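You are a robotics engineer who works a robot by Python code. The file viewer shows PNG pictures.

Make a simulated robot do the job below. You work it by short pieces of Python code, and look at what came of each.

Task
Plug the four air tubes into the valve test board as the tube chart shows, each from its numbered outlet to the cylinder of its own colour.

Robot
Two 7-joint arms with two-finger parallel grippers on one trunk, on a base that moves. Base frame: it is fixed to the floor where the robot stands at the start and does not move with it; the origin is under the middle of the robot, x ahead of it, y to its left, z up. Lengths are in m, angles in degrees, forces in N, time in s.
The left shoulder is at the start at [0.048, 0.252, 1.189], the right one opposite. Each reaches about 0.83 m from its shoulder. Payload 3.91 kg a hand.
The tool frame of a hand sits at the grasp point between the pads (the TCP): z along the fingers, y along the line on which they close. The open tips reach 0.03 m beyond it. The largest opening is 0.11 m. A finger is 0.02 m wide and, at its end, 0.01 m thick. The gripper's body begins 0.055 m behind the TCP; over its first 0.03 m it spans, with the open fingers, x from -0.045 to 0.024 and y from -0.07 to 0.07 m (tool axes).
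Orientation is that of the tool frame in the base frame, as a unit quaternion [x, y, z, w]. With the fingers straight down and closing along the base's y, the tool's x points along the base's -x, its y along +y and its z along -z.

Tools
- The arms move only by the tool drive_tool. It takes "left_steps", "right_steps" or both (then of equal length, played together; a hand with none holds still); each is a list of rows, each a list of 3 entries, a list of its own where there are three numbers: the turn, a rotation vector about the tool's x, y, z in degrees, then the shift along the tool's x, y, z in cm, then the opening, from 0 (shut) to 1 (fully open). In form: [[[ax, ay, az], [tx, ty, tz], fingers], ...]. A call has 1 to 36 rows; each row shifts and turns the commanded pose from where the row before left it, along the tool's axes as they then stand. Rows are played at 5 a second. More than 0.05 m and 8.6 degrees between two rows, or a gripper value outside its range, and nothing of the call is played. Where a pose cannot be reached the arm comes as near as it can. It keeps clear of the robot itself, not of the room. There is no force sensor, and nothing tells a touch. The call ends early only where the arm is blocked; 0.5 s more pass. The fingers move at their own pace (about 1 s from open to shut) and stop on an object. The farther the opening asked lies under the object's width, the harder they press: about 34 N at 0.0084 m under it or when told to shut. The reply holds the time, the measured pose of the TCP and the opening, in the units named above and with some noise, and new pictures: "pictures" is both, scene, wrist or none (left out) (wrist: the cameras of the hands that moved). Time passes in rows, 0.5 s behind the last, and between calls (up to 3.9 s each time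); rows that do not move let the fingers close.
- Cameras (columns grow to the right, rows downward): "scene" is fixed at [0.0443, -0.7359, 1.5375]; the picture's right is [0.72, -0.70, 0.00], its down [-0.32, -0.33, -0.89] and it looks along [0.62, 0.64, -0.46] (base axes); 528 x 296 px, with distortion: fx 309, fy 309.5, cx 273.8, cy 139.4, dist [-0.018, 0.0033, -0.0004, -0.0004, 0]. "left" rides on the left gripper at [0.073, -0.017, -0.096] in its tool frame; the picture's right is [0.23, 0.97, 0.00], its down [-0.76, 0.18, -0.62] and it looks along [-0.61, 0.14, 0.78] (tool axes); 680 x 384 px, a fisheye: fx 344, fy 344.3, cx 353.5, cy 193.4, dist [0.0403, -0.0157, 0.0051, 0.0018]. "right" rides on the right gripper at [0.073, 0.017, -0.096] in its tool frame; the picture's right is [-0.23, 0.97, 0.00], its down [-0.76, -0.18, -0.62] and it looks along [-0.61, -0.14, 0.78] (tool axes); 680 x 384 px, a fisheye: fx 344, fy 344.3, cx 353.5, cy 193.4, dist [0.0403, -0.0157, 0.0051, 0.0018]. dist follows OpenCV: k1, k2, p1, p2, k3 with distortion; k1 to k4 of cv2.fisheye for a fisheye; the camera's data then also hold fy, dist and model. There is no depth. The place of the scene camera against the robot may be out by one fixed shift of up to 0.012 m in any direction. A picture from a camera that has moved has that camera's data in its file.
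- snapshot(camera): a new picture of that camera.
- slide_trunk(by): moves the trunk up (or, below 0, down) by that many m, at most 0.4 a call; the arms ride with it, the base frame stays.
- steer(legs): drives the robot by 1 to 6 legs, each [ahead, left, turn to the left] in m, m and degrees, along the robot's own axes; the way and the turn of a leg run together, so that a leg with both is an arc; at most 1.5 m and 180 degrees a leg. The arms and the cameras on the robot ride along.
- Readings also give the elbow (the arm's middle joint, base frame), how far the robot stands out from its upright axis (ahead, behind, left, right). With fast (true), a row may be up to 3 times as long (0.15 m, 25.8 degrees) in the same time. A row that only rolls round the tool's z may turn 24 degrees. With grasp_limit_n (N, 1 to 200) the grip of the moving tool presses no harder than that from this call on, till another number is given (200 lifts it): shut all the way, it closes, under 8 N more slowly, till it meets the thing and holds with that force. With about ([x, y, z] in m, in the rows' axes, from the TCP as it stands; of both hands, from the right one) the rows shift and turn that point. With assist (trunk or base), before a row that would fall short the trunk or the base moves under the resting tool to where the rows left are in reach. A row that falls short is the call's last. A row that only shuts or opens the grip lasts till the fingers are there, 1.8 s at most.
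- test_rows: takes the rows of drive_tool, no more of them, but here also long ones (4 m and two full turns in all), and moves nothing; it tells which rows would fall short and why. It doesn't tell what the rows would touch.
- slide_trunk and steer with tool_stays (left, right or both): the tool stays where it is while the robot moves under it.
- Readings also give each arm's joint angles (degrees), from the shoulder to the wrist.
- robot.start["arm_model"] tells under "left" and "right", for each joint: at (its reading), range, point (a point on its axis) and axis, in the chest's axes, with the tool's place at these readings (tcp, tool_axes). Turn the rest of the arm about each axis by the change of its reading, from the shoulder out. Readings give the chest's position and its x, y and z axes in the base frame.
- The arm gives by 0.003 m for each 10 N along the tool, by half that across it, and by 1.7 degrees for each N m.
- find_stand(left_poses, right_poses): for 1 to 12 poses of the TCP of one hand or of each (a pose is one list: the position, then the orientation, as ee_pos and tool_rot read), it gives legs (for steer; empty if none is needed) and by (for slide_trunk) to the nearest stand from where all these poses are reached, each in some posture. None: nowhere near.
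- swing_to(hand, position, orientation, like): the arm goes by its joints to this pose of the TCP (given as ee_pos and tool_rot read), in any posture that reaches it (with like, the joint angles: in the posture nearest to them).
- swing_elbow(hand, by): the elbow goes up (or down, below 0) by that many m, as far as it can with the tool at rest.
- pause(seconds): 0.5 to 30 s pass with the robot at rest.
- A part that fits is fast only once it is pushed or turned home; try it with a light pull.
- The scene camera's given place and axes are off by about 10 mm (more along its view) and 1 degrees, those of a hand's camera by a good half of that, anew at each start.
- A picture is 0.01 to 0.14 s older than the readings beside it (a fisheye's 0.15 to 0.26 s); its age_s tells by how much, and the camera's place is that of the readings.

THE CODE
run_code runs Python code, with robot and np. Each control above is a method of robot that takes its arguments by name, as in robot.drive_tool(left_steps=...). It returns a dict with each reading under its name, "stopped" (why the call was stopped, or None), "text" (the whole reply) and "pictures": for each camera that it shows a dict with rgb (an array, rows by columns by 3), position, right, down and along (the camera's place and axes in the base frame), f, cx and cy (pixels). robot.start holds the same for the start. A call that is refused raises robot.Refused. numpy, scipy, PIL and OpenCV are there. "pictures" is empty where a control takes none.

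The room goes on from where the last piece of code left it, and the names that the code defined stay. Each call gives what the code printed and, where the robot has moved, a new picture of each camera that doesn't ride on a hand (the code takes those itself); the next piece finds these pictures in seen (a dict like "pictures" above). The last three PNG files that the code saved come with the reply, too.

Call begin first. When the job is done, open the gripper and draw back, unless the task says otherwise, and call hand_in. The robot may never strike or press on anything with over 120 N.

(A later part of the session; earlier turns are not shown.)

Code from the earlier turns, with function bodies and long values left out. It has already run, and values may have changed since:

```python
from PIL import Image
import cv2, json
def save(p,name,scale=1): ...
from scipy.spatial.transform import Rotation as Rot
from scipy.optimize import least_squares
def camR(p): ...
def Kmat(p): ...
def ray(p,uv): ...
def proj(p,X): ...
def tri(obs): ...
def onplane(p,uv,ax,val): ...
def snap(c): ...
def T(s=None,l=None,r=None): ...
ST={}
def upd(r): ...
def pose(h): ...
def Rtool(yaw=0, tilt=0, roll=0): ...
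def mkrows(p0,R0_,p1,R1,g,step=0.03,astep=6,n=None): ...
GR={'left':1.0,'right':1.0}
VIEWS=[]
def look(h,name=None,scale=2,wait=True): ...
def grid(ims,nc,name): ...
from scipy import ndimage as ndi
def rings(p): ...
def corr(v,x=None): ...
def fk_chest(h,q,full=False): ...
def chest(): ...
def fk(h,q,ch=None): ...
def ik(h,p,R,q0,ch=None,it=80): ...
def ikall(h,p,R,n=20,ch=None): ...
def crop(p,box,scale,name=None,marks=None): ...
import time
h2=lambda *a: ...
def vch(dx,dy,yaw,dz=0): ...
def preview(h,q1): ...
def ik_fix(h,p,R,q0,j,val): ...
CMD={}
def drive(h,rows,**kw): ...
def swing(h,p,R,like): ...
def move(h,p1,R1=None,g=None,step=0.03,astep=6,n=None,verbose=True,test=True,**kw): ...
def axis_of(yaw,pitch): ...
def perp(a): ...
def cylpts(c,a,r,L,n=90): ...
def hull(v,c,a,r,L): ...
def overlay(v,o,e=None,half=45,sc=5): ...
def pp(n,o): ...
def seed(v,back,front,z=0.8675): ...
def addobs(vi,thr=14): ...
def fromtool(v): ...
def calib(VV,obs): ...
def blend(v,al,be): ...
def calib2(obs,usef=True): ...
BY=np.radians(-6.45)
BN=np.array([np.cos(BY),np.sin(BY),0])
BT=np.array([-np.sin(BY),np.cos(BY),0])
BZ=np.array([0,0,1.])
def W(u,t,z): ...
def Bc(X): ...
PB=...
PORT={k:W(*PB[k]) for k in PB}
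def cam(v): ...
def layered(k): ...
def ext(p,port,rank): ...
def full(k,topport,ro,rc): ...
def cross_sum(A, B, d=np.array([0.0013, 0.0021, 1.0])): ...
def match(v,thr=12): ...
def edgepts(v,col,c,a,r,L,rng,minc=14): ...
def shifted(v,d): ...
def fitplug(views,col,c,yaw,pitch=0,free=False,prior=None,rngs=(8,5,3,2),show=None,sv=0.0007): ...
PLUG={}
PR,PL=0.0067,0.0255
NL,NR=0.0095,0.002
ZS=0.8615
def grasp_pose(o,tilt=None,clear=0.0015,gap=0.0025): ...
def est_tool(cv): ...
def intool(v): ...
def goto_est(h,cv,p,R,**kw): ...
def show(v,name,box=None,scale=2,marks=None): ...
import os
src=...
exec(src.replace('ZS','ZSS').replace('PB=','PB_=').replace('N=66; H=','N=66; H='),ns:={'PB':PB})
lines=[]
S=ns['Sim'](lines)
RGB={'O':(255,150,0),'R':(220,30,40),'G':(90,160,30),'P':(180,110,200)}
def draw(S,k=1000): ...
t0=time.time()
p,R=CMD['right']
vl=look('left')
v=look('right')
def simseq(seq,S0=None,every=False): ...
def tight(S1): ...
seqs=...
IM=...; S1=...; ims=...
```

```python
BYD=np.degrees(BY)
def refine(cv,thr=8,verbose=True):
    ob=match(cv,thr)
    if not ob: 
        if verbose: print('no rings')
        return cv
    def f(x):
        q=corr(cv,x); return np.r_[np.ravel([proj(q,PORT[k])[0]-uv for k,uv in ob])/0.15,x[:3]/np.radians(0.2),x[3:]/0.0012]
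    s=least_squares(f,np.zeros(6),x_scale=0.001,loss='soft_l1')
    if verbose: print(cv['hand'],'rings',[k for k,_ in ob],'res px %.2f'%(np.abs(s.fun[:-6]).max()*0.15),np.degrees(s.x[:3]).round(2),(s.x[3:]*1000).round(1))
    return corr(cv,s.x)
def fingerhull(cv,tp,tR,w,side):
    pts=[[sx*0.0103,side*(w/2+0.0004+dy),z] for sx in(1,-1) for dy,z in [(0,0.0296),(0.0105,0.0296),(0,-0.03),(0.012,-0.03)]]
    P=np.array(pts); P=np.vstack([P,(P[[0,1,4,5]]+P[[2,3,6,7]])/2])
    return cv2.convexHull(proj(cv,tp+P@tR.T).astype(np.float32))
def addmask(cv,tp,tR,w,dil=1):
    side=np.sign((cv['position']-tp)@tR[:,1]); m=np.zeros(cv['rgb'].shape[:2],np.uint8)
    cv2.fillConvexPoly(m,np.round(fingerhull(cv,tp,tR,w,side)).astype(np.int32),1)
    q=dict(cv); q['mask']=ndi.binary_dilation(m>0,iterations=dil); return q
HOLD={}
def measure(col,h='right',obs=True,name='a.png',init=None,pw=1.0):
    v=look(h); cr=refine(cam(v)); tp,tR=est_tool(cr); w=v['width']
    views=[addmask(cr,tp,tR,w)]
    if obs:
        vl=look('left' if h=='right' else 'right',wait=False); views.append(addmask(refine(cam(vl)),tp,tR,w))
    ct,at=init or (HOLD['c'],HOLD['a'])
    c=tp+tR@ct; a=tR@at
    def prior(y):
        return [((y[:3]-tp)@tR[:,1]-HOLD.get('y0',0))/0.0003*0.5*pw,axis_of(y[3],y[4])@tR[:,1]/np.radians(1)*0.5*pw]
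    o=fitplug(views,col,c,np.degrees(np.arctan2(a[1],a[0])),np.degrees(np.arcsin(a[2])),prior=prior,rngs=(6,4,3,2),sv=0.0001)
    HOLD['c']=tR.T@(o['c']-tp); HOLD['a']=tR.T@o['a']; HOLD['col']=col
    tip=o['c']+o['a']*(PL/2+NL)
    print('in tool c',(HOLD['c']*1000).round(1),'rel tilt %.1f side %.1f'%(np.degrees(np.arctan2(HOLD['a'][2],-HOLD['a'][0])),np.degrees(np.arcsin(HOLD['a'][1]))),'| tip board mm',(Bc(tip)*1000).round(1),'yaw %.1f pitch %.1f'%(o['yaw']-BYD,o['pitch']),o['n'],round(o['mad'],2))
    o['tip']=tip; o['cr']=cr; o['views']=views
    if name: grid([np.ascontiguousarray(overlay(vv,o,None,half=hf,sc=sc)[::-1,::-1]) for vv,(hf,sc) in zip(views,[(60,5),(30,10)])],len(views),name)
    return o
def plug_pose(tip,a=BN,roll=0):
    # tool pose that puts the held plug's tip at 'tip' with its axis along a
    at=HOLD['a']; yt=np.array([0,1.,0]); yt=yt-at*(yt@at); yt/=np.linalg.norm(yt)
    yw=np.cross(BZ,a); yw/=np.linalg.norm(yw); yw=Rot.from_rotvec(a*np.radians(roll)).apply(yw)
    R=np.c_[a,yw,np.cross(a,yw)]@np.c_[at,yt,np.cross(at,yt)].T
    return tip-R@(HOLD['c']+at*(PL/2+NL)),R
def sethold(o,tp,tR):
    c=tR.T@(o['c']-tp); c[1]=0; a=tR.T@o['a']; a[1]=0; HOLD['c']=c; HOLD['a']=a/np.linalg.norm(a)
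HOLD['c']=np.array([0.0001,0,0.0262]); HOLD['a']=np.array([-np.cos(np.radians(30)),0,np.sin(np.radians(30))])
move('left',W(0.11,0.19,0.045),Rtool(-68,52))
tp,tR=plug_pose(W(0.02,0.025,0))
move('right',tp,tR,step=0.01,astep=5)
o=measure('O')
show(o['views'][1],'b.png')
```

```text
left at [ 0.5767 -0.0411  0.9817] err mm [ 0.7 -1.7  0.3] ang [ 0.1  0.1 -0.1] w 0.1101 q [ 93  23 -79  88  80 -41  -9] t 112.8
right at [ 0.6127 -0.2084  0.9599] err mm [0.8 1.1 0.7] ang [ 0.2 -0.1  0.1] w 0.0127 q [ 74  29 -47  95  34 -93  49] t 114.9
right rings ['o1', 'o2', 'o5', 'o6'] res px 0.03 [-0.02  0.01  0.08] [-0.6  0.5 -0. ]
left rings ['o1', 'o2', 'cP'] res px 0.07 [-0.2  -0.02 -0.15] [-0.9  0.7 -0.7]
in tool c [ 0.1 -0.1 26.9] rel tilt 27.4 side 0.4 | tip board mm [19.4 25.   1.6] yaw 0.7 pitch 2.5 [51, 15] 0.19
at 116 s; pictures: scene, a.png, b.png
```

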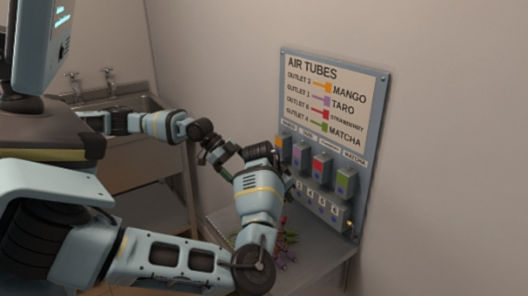

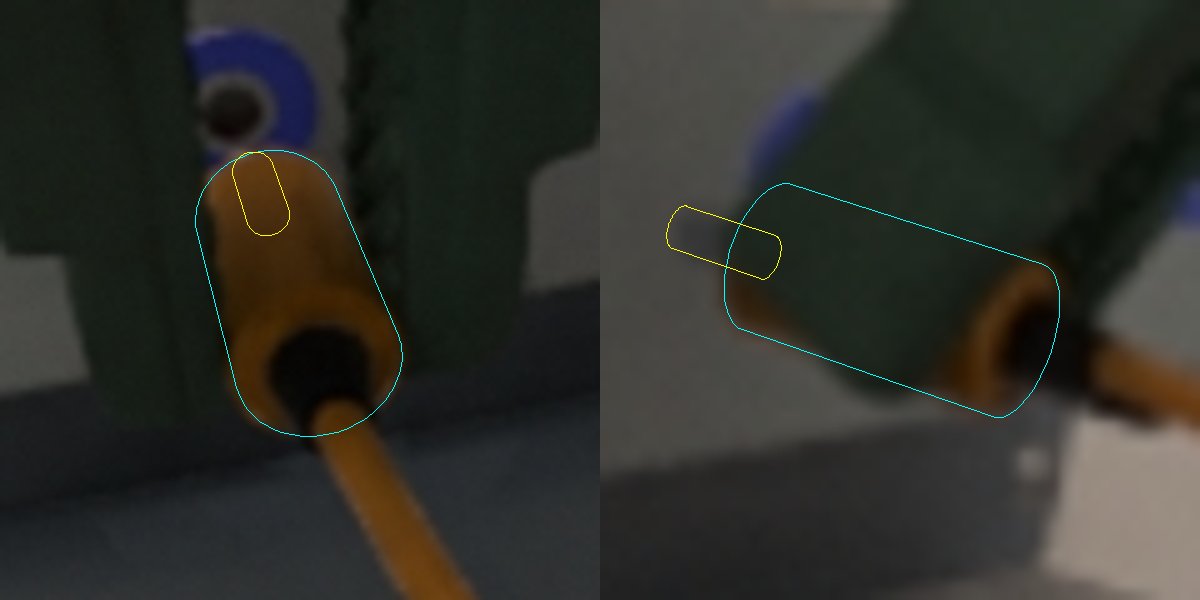

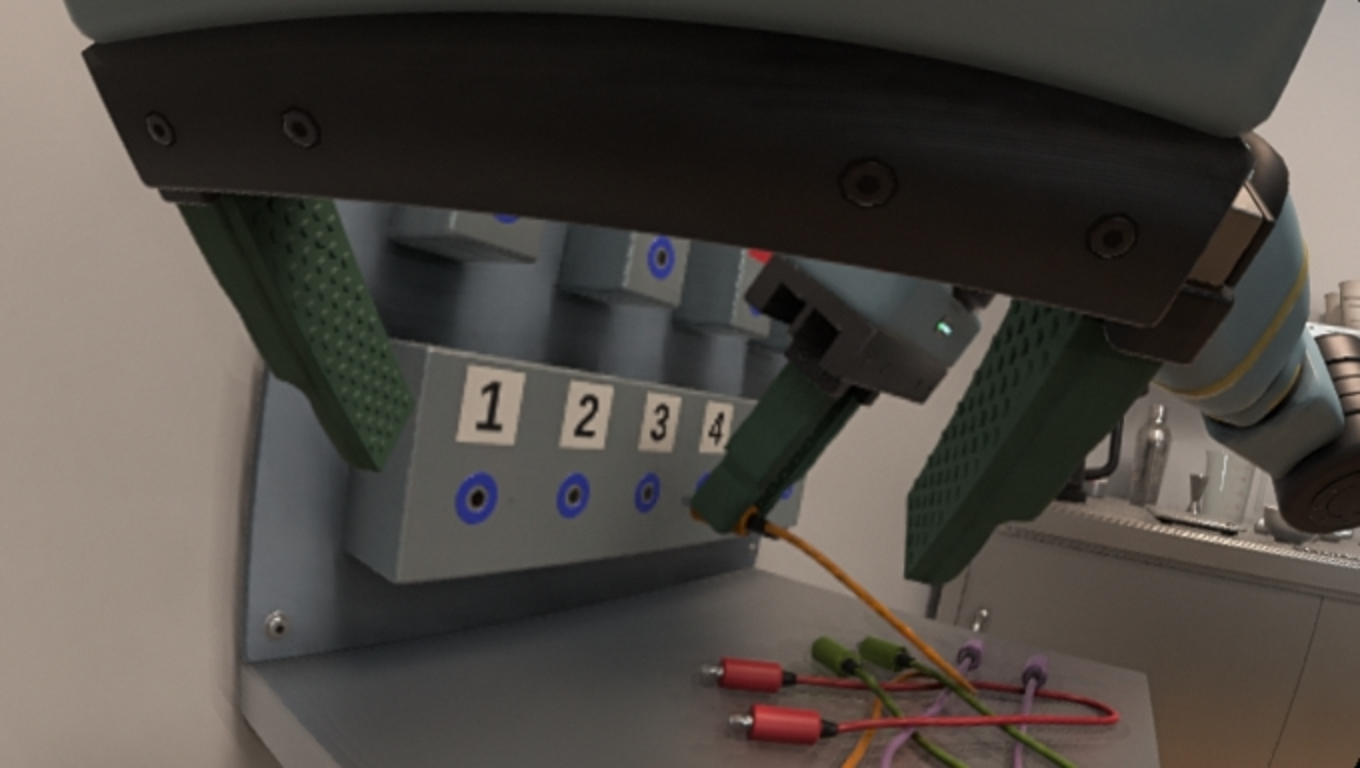

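```python
cr=o['cr']
tp,tR=plug_pose(W(0.006,0.025,0)); goto_est('right',cr,tp,tR,step=0.005)
move('left',W(0.075,0.205,0.04),Rtool(-86,55))
o=measure('O')
show(o['views'][1],'b.png')
```

```text
right at [ 0.6266 -0.2116  0.9602] err mm [ 0.4 -1.   1.1] ang [ 0.1 -0.1  0.1] w 0.0127 q [ 77  27 -47  90  36 -93  46] t 116.9
left at [ 0.6132 -0.0284  0.9767] err mm [0.7 0.1 0.3] ang [-0.1  0.  -0.1] w 0.1101 q [ 90  16 -68  63 107 -56 -56] t 118.1
right rings ['o1', 'o2', 'o4', 'o5', 'o6'] res px 0.21 [-0.01  0.04  0.09] [0.3 0.3 0.4]
left rings ['o1'] res px 0.01 [-0.06 -0.11 -0.  ] [-1.1  0.5  0.3]
in tool c [ 0.  -0.1 26.9] rel tilt 26.4 side 0.2 | tip board mm [ 5.6 24.2  0.5] yaw -0.2 pitch 1.2 [52, 22] 0.21
at 119 s; pictures: scene, a.png, b.png
```

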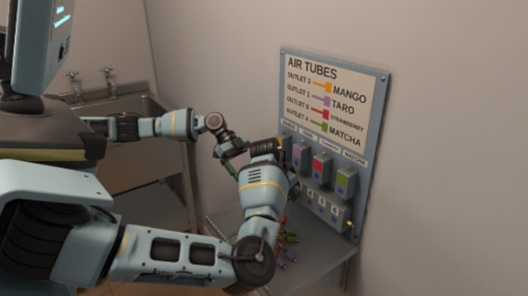

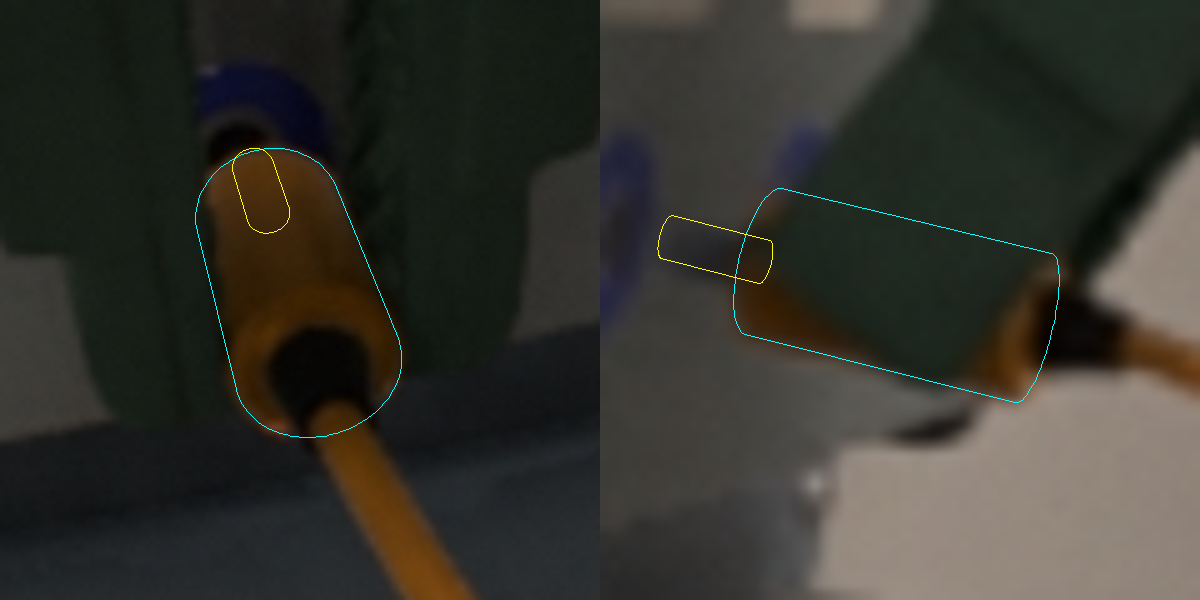

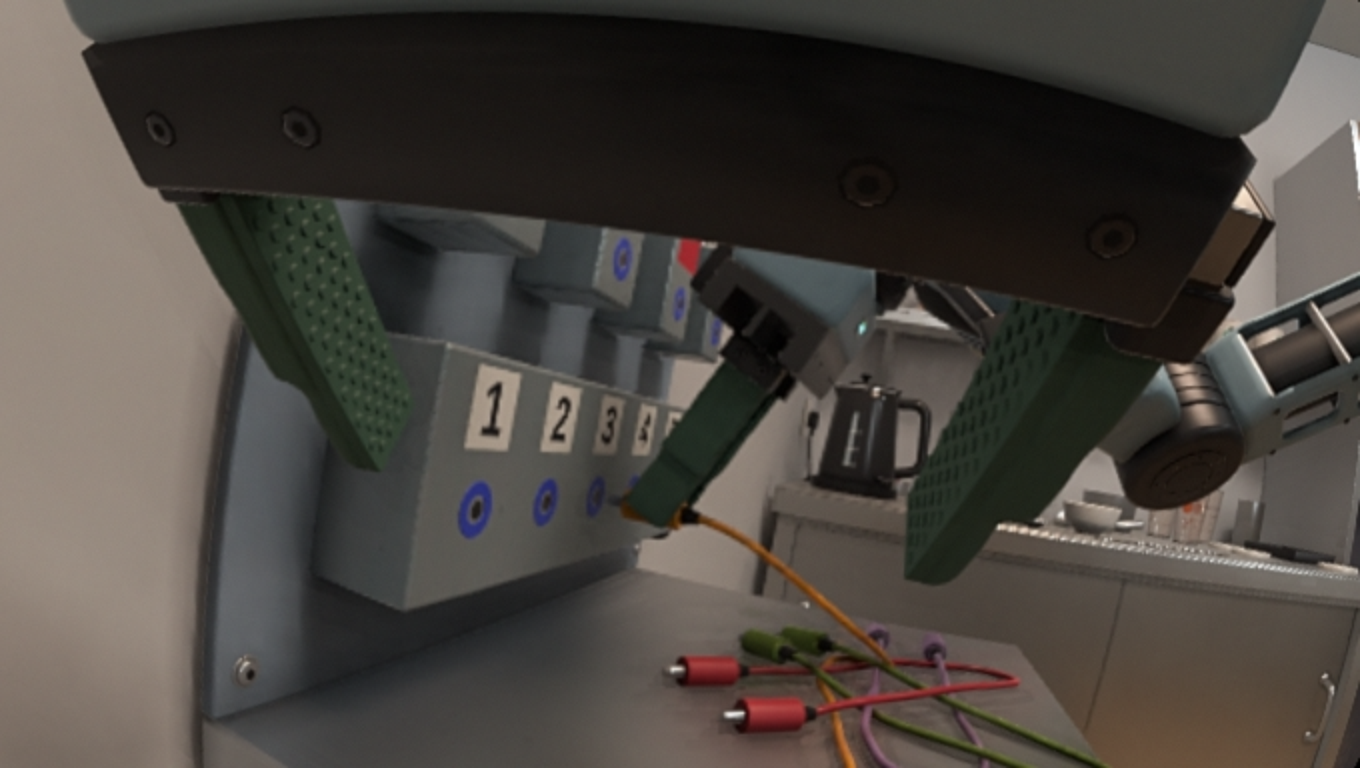

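```python
RR=0.0097
def ringedges(cv,rng):
    rgb=cv['rgb'].astype(float); sc=rgb[...,2]-(rgb[...,0]+rgb[...,1])/2; H,Wd=sc.shape; out=[]
    t=np.arange(-rng-2,rng+2.01,0.25); th=np.linspace(0,2*np.pi,28,endpoint=False)
    for k,X in PORT.items():
        D=np.outer(np.cos(th),BT)+np.outer(np.sin(th),BZ)
        uv=proj(cv,X+RR*D); tg=np.roll(uv,-1,0)-np.roll(uv,1,0); nn=np.c_[tg[:,1],-tg[:,0]]; nn/=np.linalg.norm(nn,axis=1)[:,None]
        if ((uv-uv.mean(0))*nn).sum()<0: nn=-nn
        if np.ptp(uv[:,0])<5: continue
        loc=[]
        for d,p,n in zip(D,uv,nn):
            q=p+np.outer(t,n)
            if q[:,0].min()<0 or q[:,1].min()<0 or q[:,0].max()>Wd-1 or q[:,1].max()>H-1: continue
            pr=ndi.map_coordinates(sc,[q[:,1],q[:,0]],order=1)
            g=ndi.gaussian_filter1d(pr,3,order=1); g[:8]=0; g[-8:]=0; i=np.argmin(g)
            if i<=8 or i>=len(t)-9: continue
            hi,lo=pr[i-8],pr[i+8]
            if hi<14 or lo>0.35*hi or lo<-12: continue
            tt=t[i-8]+0.25*(np.clip((pr[i-8:i+9]-lo)/(hi-lo),0,1).sum()-0.5)
            loc.append((k,X,d,p+tt*n,n))
        if len(loc)>=10: out+=loc
    return out
def refine(cv,verbose=True):
    x=np.zeros(7)
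    for rng in (5,2.5,1.5):
        E=ringedges(corr(cv,x[:6]),rng)
        if len(E)<10:
            if verbose: print(cv['hand'],'no rings')
            return cv
        X=np.array([e[1] for e in E]);D=np.array([e[2] for e in E]);P=np.array([e[3] for e in E]);Nn=np.array([e[4] for e in E])
        r0=lambda y:((proj(corr(cv,y[:6]),X+(RR+y[6])*D)-P)*Nn).sum(1)
        wt=np.ones(len(E))
        for k in range(3):
            if k or rng<5: wt=1/np.sqrt(1+(r0(x)/(0.2*rng))**2)
            x=least_squares(lambda y:np.r_[r0(y)*wt/0.4,y[:3]/np.radians(0.2),y[3:6]/0.0012,y[6]/0.0003],x,x_scale=0.001,max_nfev=5).x
    if verbose: print(cv['hand'],'rings',sorted(set(e[0] for e in E)),'mad %.2f'%np.median(np.abs(r0(x))),np.degrees(x[:3]).round(2),(x[3:]*1000).round(1))
    return corr(cv,x[:6])
o=measure('O',name=None)
tp,tR=plug_pose(W(0.003,0.025,0)); goto_est('right',o['cr'],tp,tR,step=0.005)
def track(h='right',verbose=False):
    v=look(h); cr=refine(cam(v),verbose); tp,tR=est_tool(cr)
    tip=tp+tR@(HOLD['c']+HOLD['a']*(PL/2+NL)); a=tR@HOLD['a']
    pc,Rc=CMD[h]; ct=pc+Rc@(HOLD['c']+HOLD['a']*(PL/2+NL)); pm,Rm=pose(h); mt=pm+Rm@(HOLD['c']+HOLD['a']*(PL/2+NL))
    print('tip cam',(Bc(tip)*1000).round(1),'cmd',(Bc(ct)*1000).round(1),'meas-cmd',((Bc(mt)-Bc(ct))*1000).round(1),'pitch %.1f'%np.degrees(np.arcsin(a[2])),'w',ST[h+'_width'])
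    return cr,Bc(tip)
def nudge(du=0,dt=0,dz=0,h='right',step=0.002):
    p,R=CMD[h]; move(h,p+(-du*BN+dt*BT+dz*BZ)/1000,R,step=step,verbose=False,test=False)
cr,b=track()
nudge(0,25-b[1]*1000,-b[2]*1000); cr,b=track()
for i in range(3):
    nudge(-3); cr,b=track()
o=measure('O')
```

```text
right rings ['o1', 'o2', 'o4', 'o5', 'o6'] mad 0.07 [-0.03  0.12  0.11] [-0.1  0.4  0.6 -0.3]
left rings ['cP', 'cR', 'o1', 'o2', 'o3', 'o4'] mad 0.28 [-0.13  0.08 -0.09] [-1.8  0.5 -0.3 -0.3]
in tool c [-0.  -0.1 27.1] rel tilt 26.2 side 0.4 | tip board mm [ 5.3 24.   0.5] yaw -0.0 pitch 1.4 [52, 21] 0.19
right at [ 0.6297 -0.2095  0.9604] err mm [0.5 0.5 1. ] ang [ 0.2 -0.   0.1] w 0.0127 q [ 77  26 -47  88  37 -94  46] t 119.7
tip cam [ 3.8 25.9 -0.3] cmd [ 3.8 26.1 -1.4] meas-cmd [-0.3  0.4  0.9] pitch -0.1 w 0.0127
tip cam [ 3.8 25.7 -0.4] cmd [ 3.8 25.2 -1.1] meas-cmd [-0.3  1.1  0.5] pitch -0.1 w 0.0127
tip cam [ 0.5 25.1 -0.5] cmd [ 0.8 25.2 -1.1] meas-cmd [ 0.4 -0.1  0.5] pitch -0.1 w 0.0127
tip cam [-1.4 25.   0. ] cmd [-2.2 25.2 -1.1] meas-cmd [0.8 0.3 0.7] pitch -0.3 w 0.0126
tip cam [-3. 25.  0.] cmd [-5.2 25.2 -1.1] meas-cmd [ 3.2 -0.5  0.4] pitch -0.5 w 0.0126
right rings ['o1', 'o2', 'o4', 'o5', 'o6'] mad 0.07 [-0.02  0.15 -0.03] [ 0.4  0.1  0.5 -0.3]
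left rings ['cP', 'cR', 'o1', 'o2', 'o3'] mad 0.23 [-0.16  0.12 -0.14] [-1.5 -0.1 -0.3 -0.3]
in tool c [-0.4 -0.2 27.2] rel tilt 25.9 side 0.3 | tip board mm [-3.4 24.9  0.2] yaw -0.1 pitch -0.2 [51, 21] 0.21
at 125 s; pictures: scene, a.png
```

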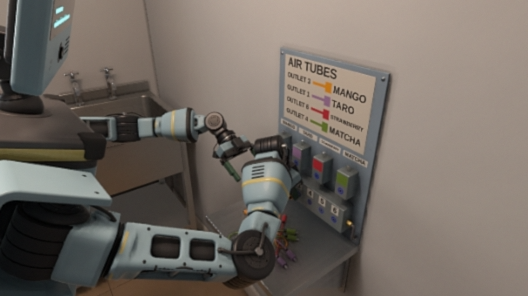

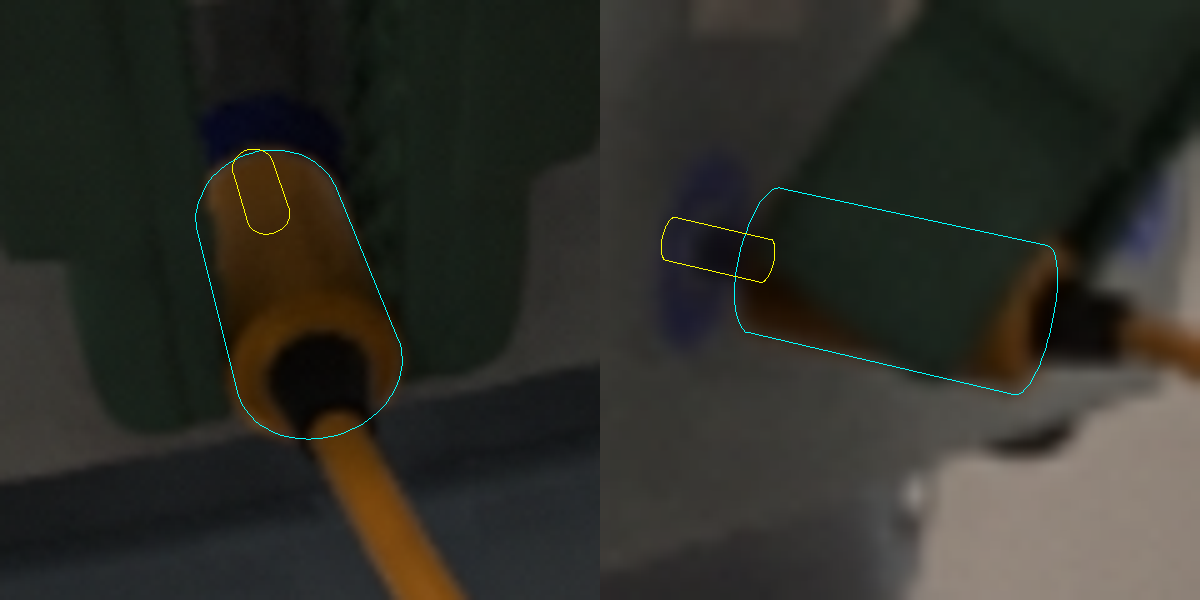

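```python
for i in range(4):
    nudge(-2); cr,b=track()
    if (Bc(pose('right')[0])-Bc(CMD['right'][0]))[0]>0.007: break
o=measure('O')
```

```text
tip cam [-4.9 24.9  0.2] cmd [-7.6 25.1 -0.9] meas-cmd [3.4 0.5 1.4] pitch -0.3 w 0.0126
tip cam [-5.7 24.9  0.2] cmd [-9.6 25.1 -0.9] meas-cmd [3.3 1.  1.4] pitch -0.6 w 0.0126
tip cam [-8.3 24.9  0.2] cmd [-11.6  25.1  -0.9] meas-cmd [3.2 0.3 0.2] pitch -0.3 w 0.0126
tip cam [-10.   24.9   0.1] cmd [-13.6  25.1  -0.9] meas-cmd [4.5 0.  1.1] pitch -0.4 w 0.0126
right rings ['o1', 'o2', 'o4', 'o5', 'o6'] mad 0.08 [-0.05  0.17 -0.01] [-0.4  0.5  0.5 -0.3]
left rings ['cP', 'cR', 'o1', 'o2'] mad 0.24 [-0.15  0.06 -0.08] [-1.4 -0.3 -0.5 -0.3]
in tool c [ 0.4 -0.1 26.3] rel tilt 26.6 side -0.4 | tip board mm [-8.8 24.7  0.3] yaw -0.8 pitch -1.0 [50, 18] 0.2
at 130 s; pictures: scene, a.png
```

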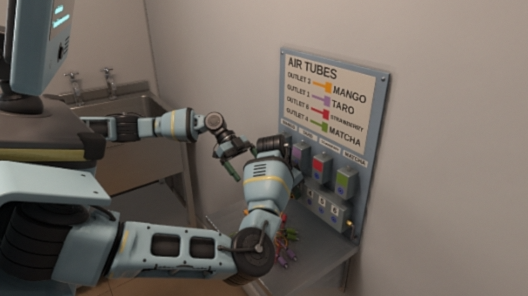

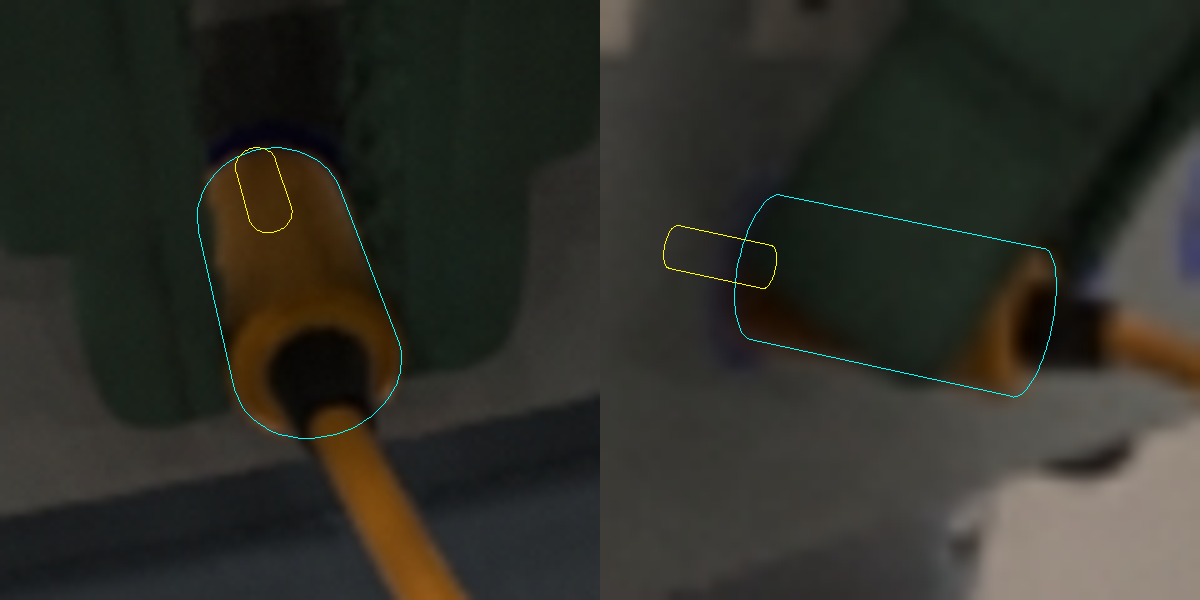

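```python
nudge(-2); cr,b=track()
nudge(3); cr,b=track()
nudge(3); cr,b=track()
nudge(1.5); cr,b=track()
nudge(1); cr,b=track()
```

```text
tip cam [-8.9 24.7  0.3] cmd [-14.4  25.   -0.8] meas-cmd [6.6 0.2 1. ] pitch -1.3 w 0.0126
tip cam [-8.9 24.7  0.3] cmd [-11.4  25.   -0.8] meas-cmd [3.5 0.1 1.1] pitch -0.9 w 0.0126
tip cam [-8.9 24.7  0.3] cmd [-8.4 25.  -0.8] meas-cmd [0.6 0.1 1. ] pitch -0.5 w 0.0126
tip cam [-8.8 24.7  0.3] cmd [-6.9 25.  -0.8] meas-cmd [-0.9  0.1  1.1] pitch -0.3 w 0.0126
tip cam [-8.8 24.7  0.3] cmd [-5.9 25.  -0.8] meas-cmd [-1.9  0.1  1.1] pitch -0.3 w 0.0126
at 135 s; pictures: scene
```

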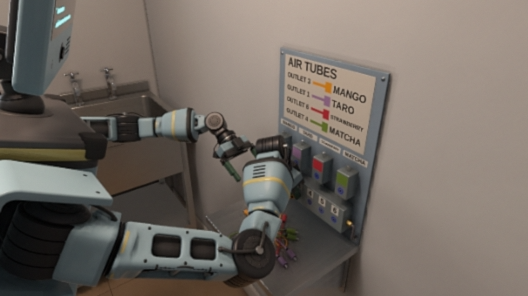

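```python
nudge(-2.2)
def grip(h,g):
    GR[h]=g; drive(h,[[[0,0,0],[0,0,0],g]])
grip('right',0.25)
p,R=CMD['right']; move('right',p-R[:,2]*0.04+[0,0,0.01],R,step=0.01)
va=look('right'); vl=look('left',wait=False)
move('right',W(0.14,-0.01,0.07),Rtool(BYD,-5),g=1.0)
vb=look('right'); print(len(VIEWS))
show(vl,'a.png',(150,0,530,260),3); show(vb,'b.png')
```

```text
right at [ 0.624  -0.2106  1.007 ] err mm [-0.3 -0.6  1.4] ang [ 0.3 -0.2  0.1] w 0.0273 q [  81   26  -45   90   39 -100   46] t 138.1
right at [ 0.5246 -0.2358  1.0073] err mm [ 0.8 -1.   0.9] ang [ 0.1 -0.2  0. ] w 0.1099 q [  89   36  -55   91   76 -114   54] t 140.6
62
at 141 s; pictures: scene, a.png, b.png
```

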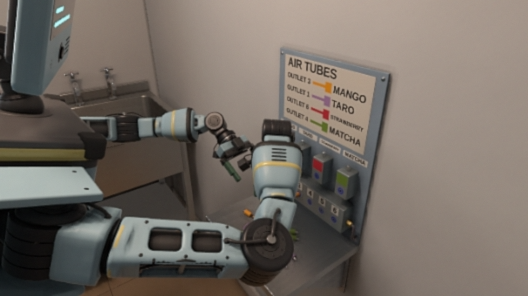

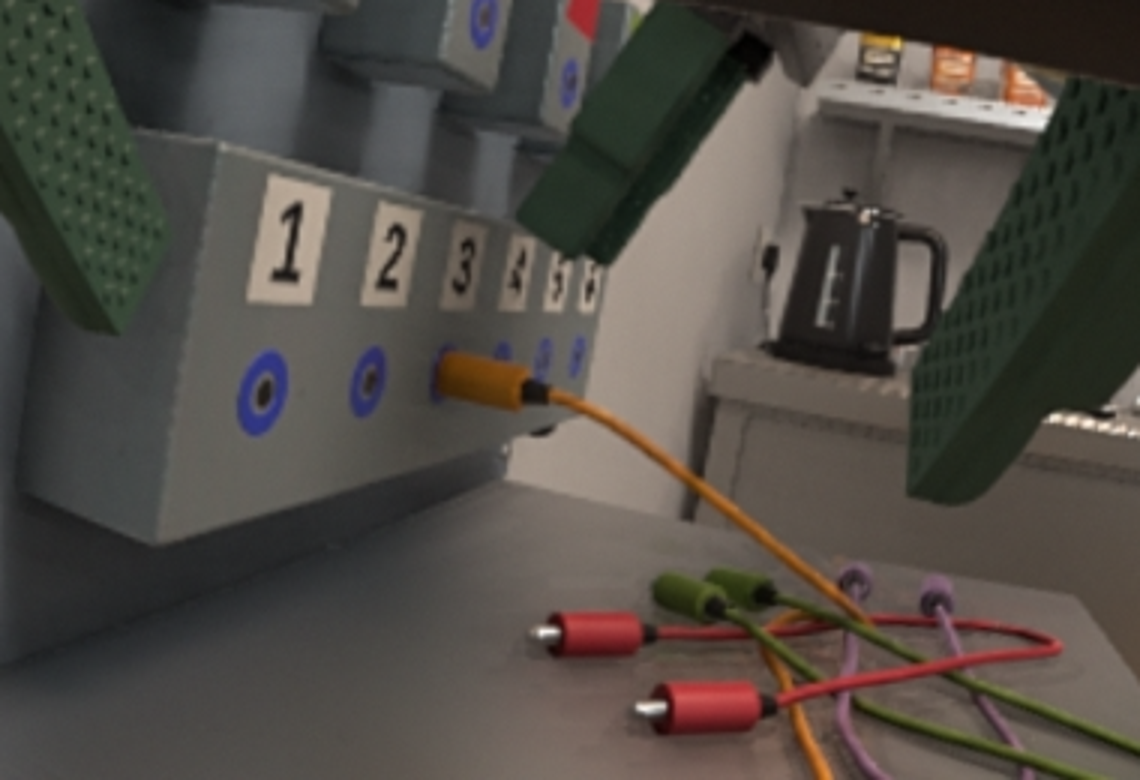

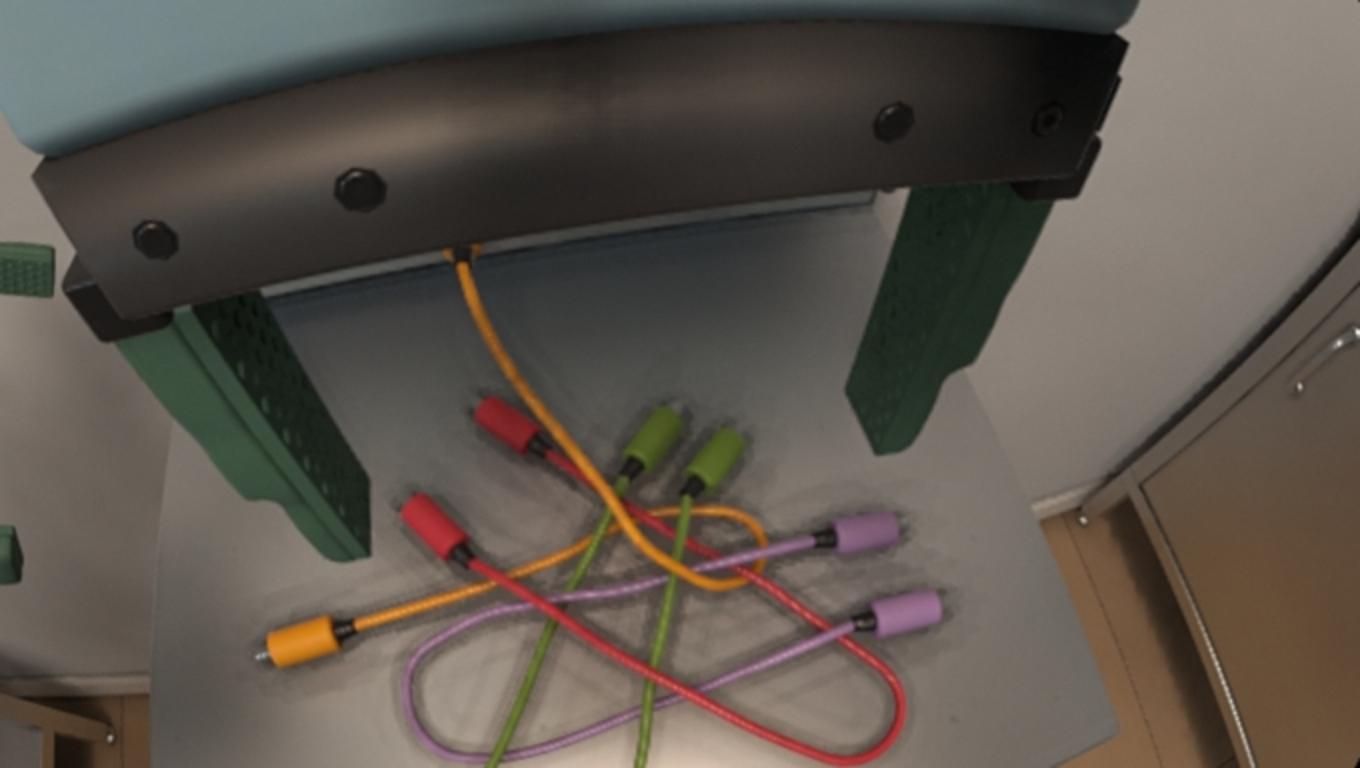

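```python
Sa=S.copy(); Sa.plug('O1','o3')
seqs={'A':[('R1','o6'),('G2','o4'),('G1','cG'),('R2','cR'),('P2','o1'),('P1','cP'),('O2','cO')],
'C':[('G2','o4'),('R2','o6'),('R1','cR'),('G1','cG'),('P2','o1'),('P1','cP'),('O2','cO')],
'H':[('R1','o6'),('R2',[((None,None,-0.04),None),((0.085,0.07,-0.05),60),((0.085,0.07,-0.068),60)]),('G2','o4'),('G1','cG'),('P1','o1'),('R2','cR'),('P2','cP'),('O2','cO')]}
IM=[]
for k,sq in seqs.items():
    S1,ims=simseq(sq,Sa); print(k,tight(S1)[-1]); IM+=ims[-6:-1]
grid(IM,5,'a.png')
```

```text
A 0.7
C 0.6
Traceback (most recent call last):
  File "code39", line 8, in <module>
    S1,ims=simseq(sq,Sa); print(k,tight(S1)[-1]); IM+=ims[-6:-1]
           ~~~~~~^^^^^^^
  File "code32", line 5, in simseq
    if len(it)==2: S1.plug(*it)
                   ~~~~~~~^^^^^
TypeError: unhashable type: 'list'
at 141 s; pictures: none, as the robot has not moved
```

```python
def simseq(seq,S0=None):
    S1=(S0 or S).copy(); ims=[]
    for it in seq:
        if isinstance(it[1],str): S1.plug(*it)
        else: S1.carry(it[0],it[1],release=True)
        im=draw(S1); cv2.putText(im,it[0]+'>'+(it[1] if isinstance(it[1],str) else 'park'),(5,320),0,0.7,(0,0,0),1); ims.append(im)
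    return S1,ims
sq=[('R1',[((None,None,-0.03),None),((0.15,-0.04,0.02),0),((0.10,-0.16,-0.02),0),((0.07,-0.165,-0.068),0)]),('G1','o4'),('P2','o1'),('P1',[((None,None,-0.03),None),((0.2,-0.02,-0.03),0),((0.2,0.09,-0.068),60)]),('R1','o6'),('G2','cG'),('R2','cR')]
S1,ims=simseq(sq,Sa); IM+=[ims[i] for i in (0,2,4,5,6)]
grid(IM,5,'a.png')
```

```text
at 141 s; pictures: none, as the robot has not moved
```

View /workdir/runs/start0/a.png

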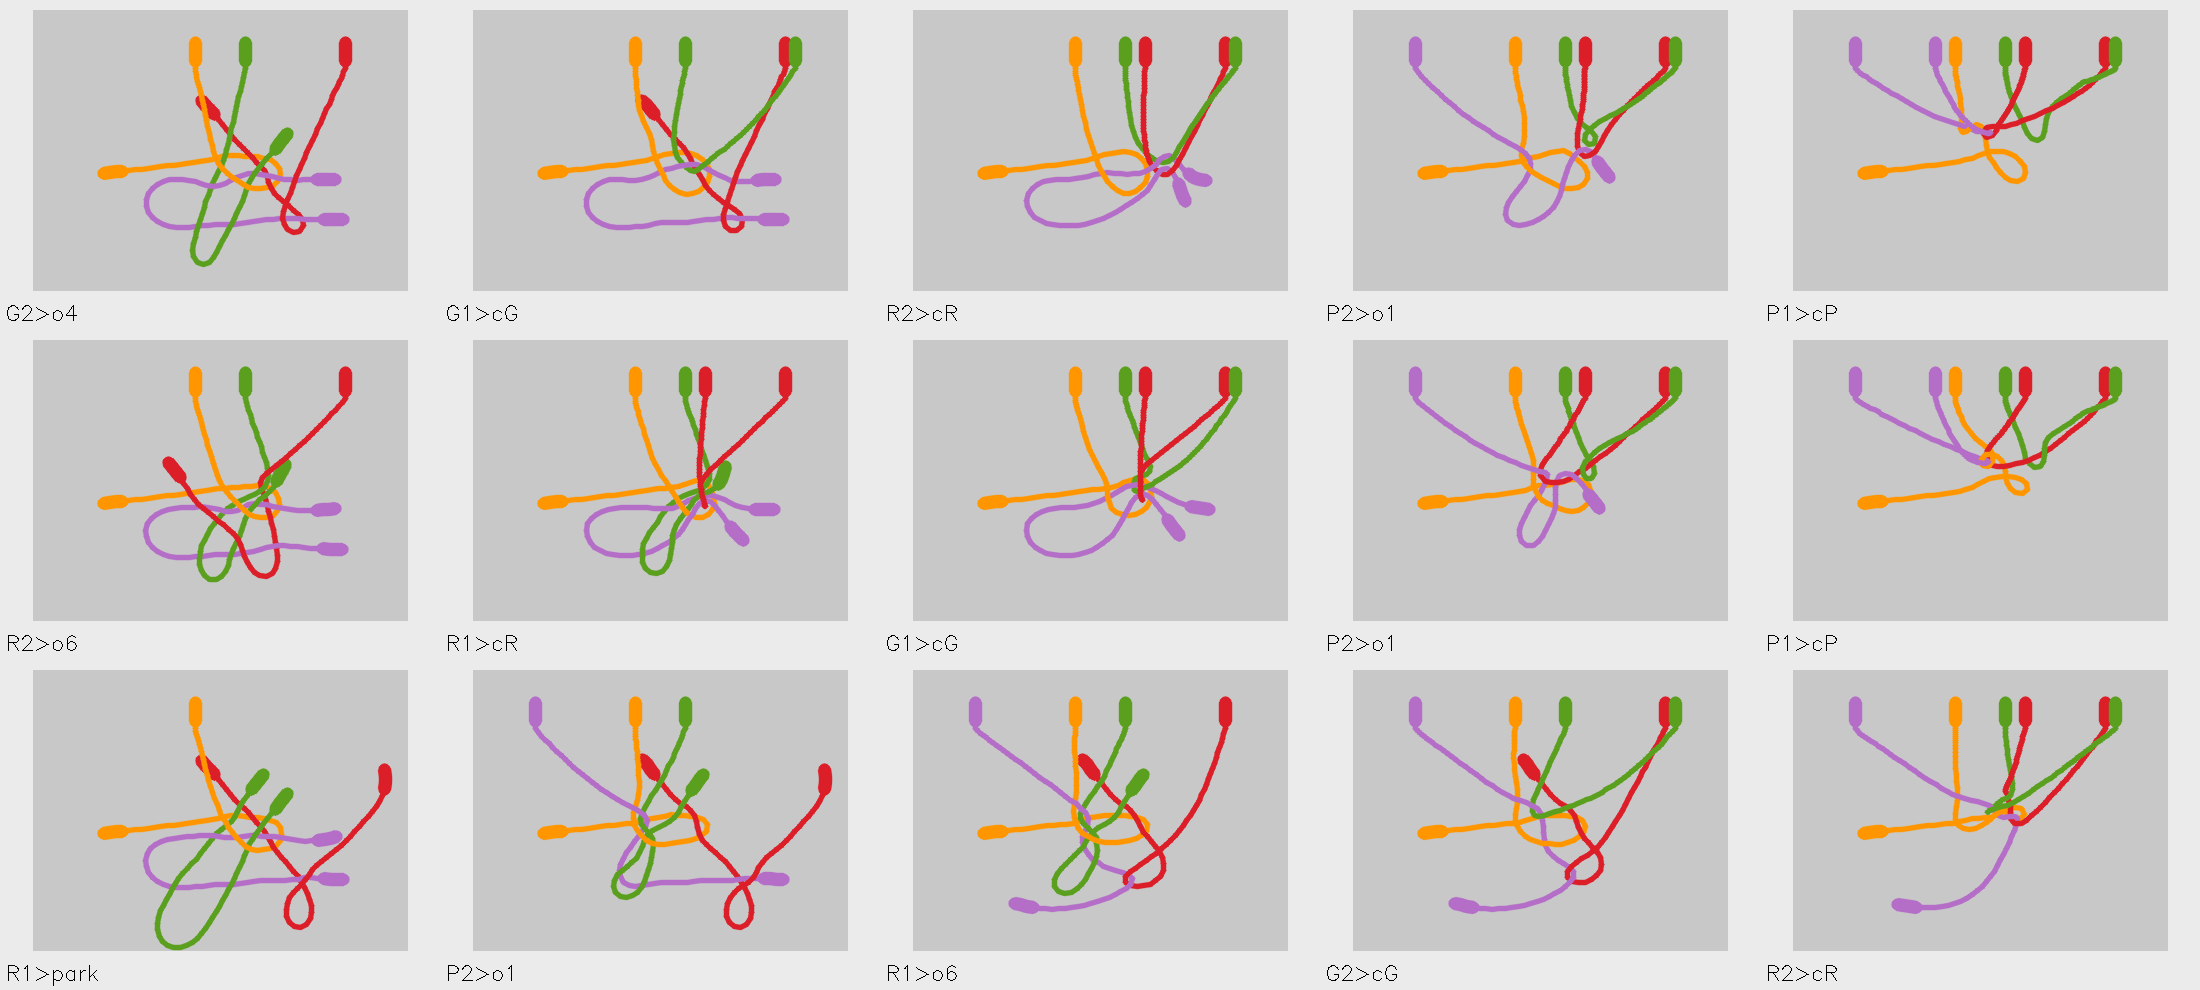

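```python
def hover(o,h='right',dz=0.04,g=0.25,tilt=None,**kw):
    gp,gR=grasp_pose(o,tilt); move(h,gp+[0,0,dz],gR,g=g,**kw)
def refit(col,o,views,h='right',name=None):
    v=look(h); cv=refine(cam(v),False)
    o2=fitplug([cv]+views,col,o['c'],o['yaw'],o['pitch'],rngs=(6,4,2)); pp('refit',o2); print('  shifts',o2['sh'].round(1))
    o2['cv']=shifted(cv,o2['sh'][:2]/1000)
    return o2
def descend(col,o2,h='right',tilt=None,**kw):
    gp,gR=grasp_pose(o2,tilt,**kw); goto_est(h,o2['cv'],gp,gR,step=0.012)
    v=look(h); cv=refine(cam(v),False); tp,tR=est_tool(cv); sethold(o2,tp,tR)
    print('plug in tool',(tR.T@(o2['c']-tp)*1000).round(1),'lowest finger corner mm',round(1000*(min((tp+tR@[sx*0.01,0,0.03])[2] for sx in(1,-1))-ZS),1))
    return np.ascontiguousarray(overlay(cv,o2,half=80,sc=4)[::-1,::-1])
def closeon(o2,h='right'):
    grip(h,0); v=look(h); print('width',ST[h+'_width'])
    return np.ascontiguousarray(overlay(refine(cam(v),False),o2,half=80,sc=4)[::-1,::-1])
RR=0.0094
vbb=refine(cam(vb)); vll=refine(cam(vl))
o=PLUG['R1']; hover(o,dz=0.05)
o2=refit('R',o,[vbb,vll]); a=descend('R',o2); Image.fromarray(a).save('a.png')
```

```text
right no rings
left rings ['cP', 'cR', 'o1', 'o2', 'o4', 'o5'] mad 0.27 [-0.15  0.26  0.05] [-1.8 -0.  -0.2  0.1]
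right at [ 0.5626 -0.1876  0.945 ] err mm [-1.1 -0.1  0.5] ang [-0.   0.1  0.3] w 0.0275 q [ 83  42 -64 100  63 -76  19] t 143.3
refit [ 0.5748 -0.1772  0.8673] yaw 57.1 pitch 11.3 r 0.0067 L 0.0255 [35, 18, 36] 0.51
  shifts [-0.   0.2 -0.2 -0.6  0.4  0.2]
right at [ 0.5663 -0.1916  0.8911] err mm [ 0.6 -0.8 -1.1] ang [0.3 0.1 0.1] w 0.0274 q [ 74  45 -62  94  76 -57 -18] t 145.3
plug in tool [ 1.8  0.5 29.4] lowest finger corner mm 0.5
at 146 s; pictures: scene, a.png
```

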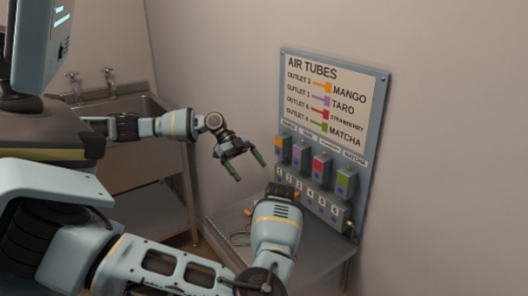

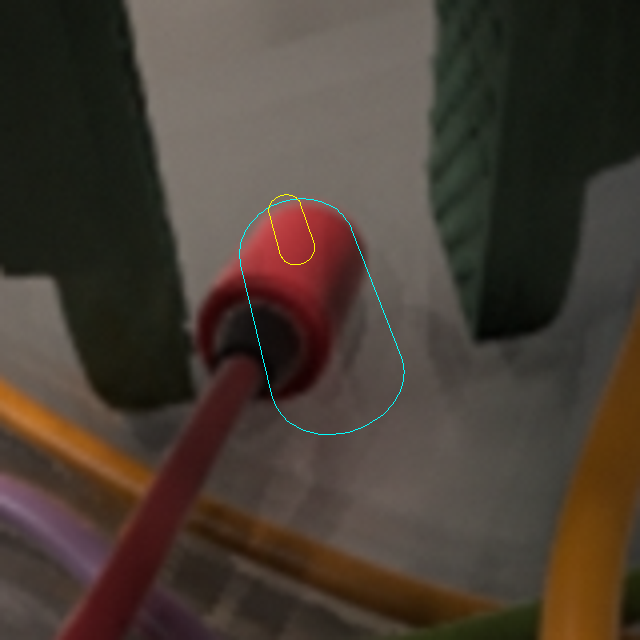

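```python
p,R=CMD['right']; move('right',p+[0,0,0.03],R,step=0.012)
def seed2(v,back,front,z=0.869,scale=2):
    # pixels read off the turned, scaled full picture
    f=lambda q:(680-(q[0]+0.5)/scale-0.5,384-(q[1]+0.5)/scale-0.5)
    b=onplane(v,f(back),2,z); fr=onplane(v,f(front),2,z); d=fr-b
    return dict(c=(b+fr)/2,yaw=np.degrees(np.arctan2(d[1],d[0])),pitch=0.,a=d/np.linalg.norm(d))
o=seed2(vbb,(455,547),(413,502)); print(o)
v=look('right'); cv=refine(cam(v),False)
o2=fitplug([cv,vbb,vll,cam(VIEWS[-3])],'R',o['c'],o['yaw'],0,rngs=(12,8,5,3,2),show='a.png'); pp('R1',o2); print(o2['sh'])
```

```text
right at [ 0.5658 -0.1906  0.923 ] err mm [0.1 0.2 0.8] ang [ 0.2  0.1 -0.1] w 0.0275 q [ 76  46 -61  96  77 -60 -16] t 146.7
{'c': array([ 0.5746, -0.1732,  0.869 ]), 'yaw': np.float64(28.563380450651668), 'pitch': 0.0, 'a': array([0.8783, 0.4781, 0.    ])}
R1 [ 0.5715 -0.1744  0.8685] yaw 31.1 pitch 6.5 r 0.0067 L 0.0255 [69, 56, 36, 78] 0.25
[ 0.6642  0.361  -0.9925 -0.8144  0.4492 -0.4572 -0.3391  1.0196]
at 147 s; pictures: scene, a.png
```

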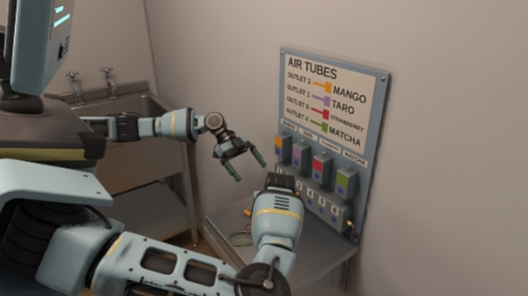

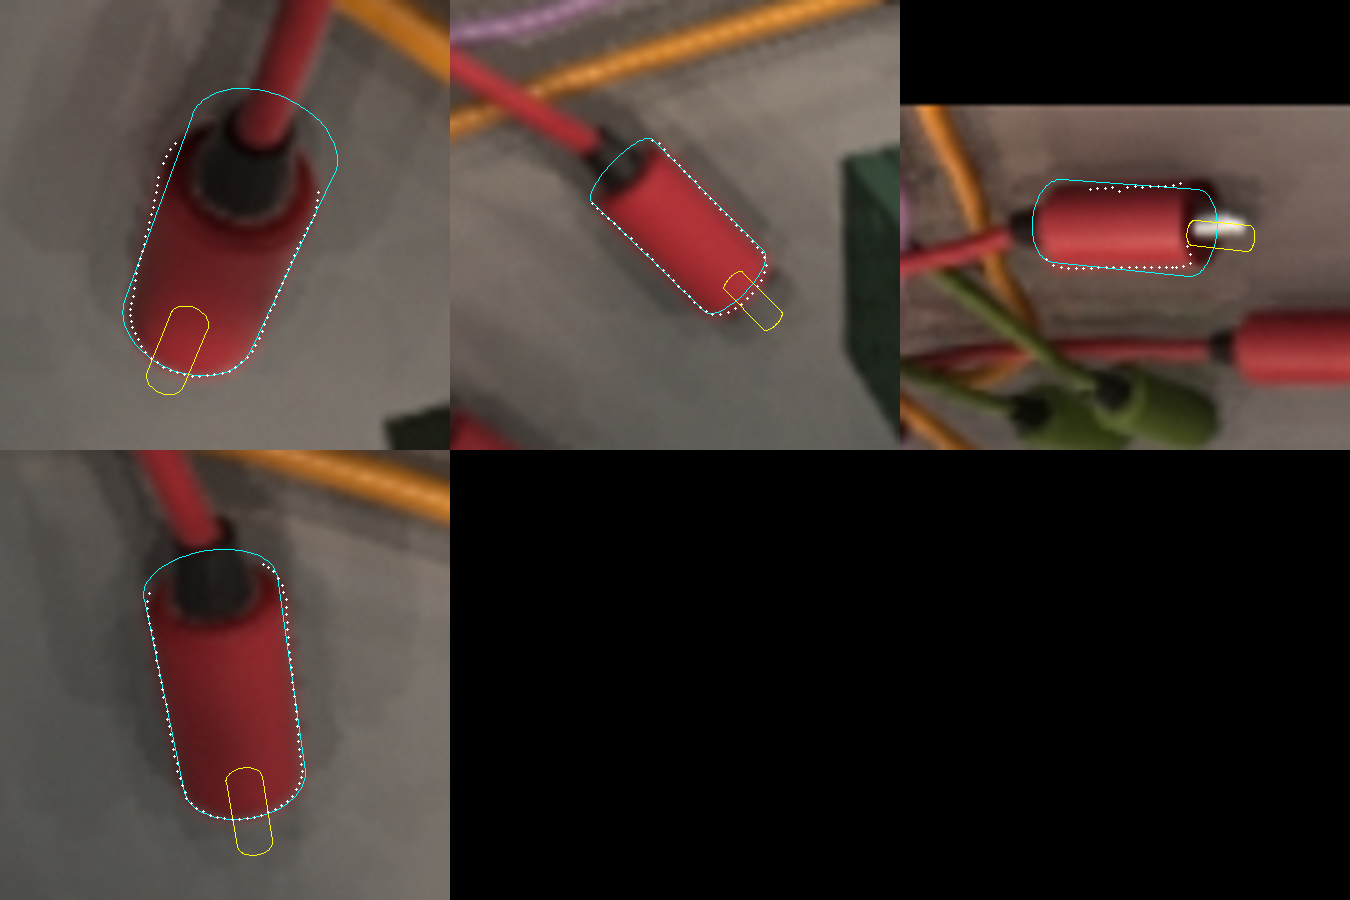

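```python
def restprior(y): return [(y[2]-(ZS+PR+PL/2*np.sqrt(np.sin(y[4])**2+1e-4)))/0.0007,(y[4]+np.radians(2))/np.radians(4)]
def fitrest(views,col,o,name='a.png',rngs=(10,7,5,3,2),prior=restprior):
    o2=fitplug(views,col,o['c'],o['yaw'],o['pitch'],prior=prior,rngs=rngs); pp('fit',o2); print('  shifts',o2['sh'].round(1),'board',Bc(o2['c']))
    o2['cv']=shifted(views[0],o2['sh'][:2]/1000)
    if name: grid([np.ascontiguousarray(i[::-1,::-1]) for i in o2['ims']],len(views),name)
    return o2
vl2=refine(cam(look('left',wait=False)),False)
o2=fitrest([cv,vl2],'R',o)
```

```text
fit [ 0.573  -0.1754  0.8694] yaw 39.3 pitch -4.7 r 0.0067 L 0.0255 [75, 44] 0.21
  shifts [-0.3 -0.  -0.3 -0.1] board [ 0.0977  0.0545 -0.0671]
at 147 s; pictures: a.png
```

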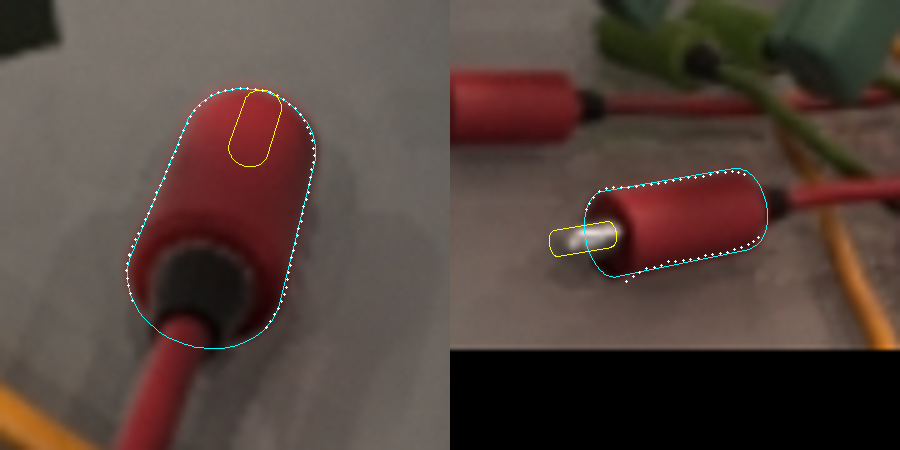

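```python
gp,gR=grasp_pose(o2); goto_est('right',o2['cv'],gp+[0,0,0.02],gR,step=0.012)
v=look('right'); cv=refine(cam(v),False)
o3=fitrest([cv,vl2],'R',o2,name=None,rngs=(6,4,2))
assert o3['mad']<0.35 and abs(o3['yaw']-o2['yaw'])<5
a=descend('R',o3); b=closeon(o3); grid([a,b],2,'a.png')
```

```text
right at [ 0.5633 -0.1811  0.9152] err mm [-0.   1.4  1.3] ang [-0.  -0.2 -0.1] w 0.0275 q [ 80  42 -64  99  62 -72  12] t 148.5
fit [ 0.573  -0.1751  0.8694] yaw 38.9 pitch -4.8 r 0.0067 L 0.0255 [81, 44] 0.2
  shifts [-0.3  0.  -0.3 -0.1] board [ 0.0978  0.0548 -0.067 ]
right at [ 0.5642 -0.1824  0.8927] err mm [ 0.8  0.  -0.5] ang [-0.2  0.1  0.2] w 0.0275 q [ 78  41 -65  97  62 -70  11] t 149.8
plug in tool [-0.2  0.2 27. ] lowest finger corner mm 0.9
width 0.0124
at 151 s; pictures: scene, a.png
```

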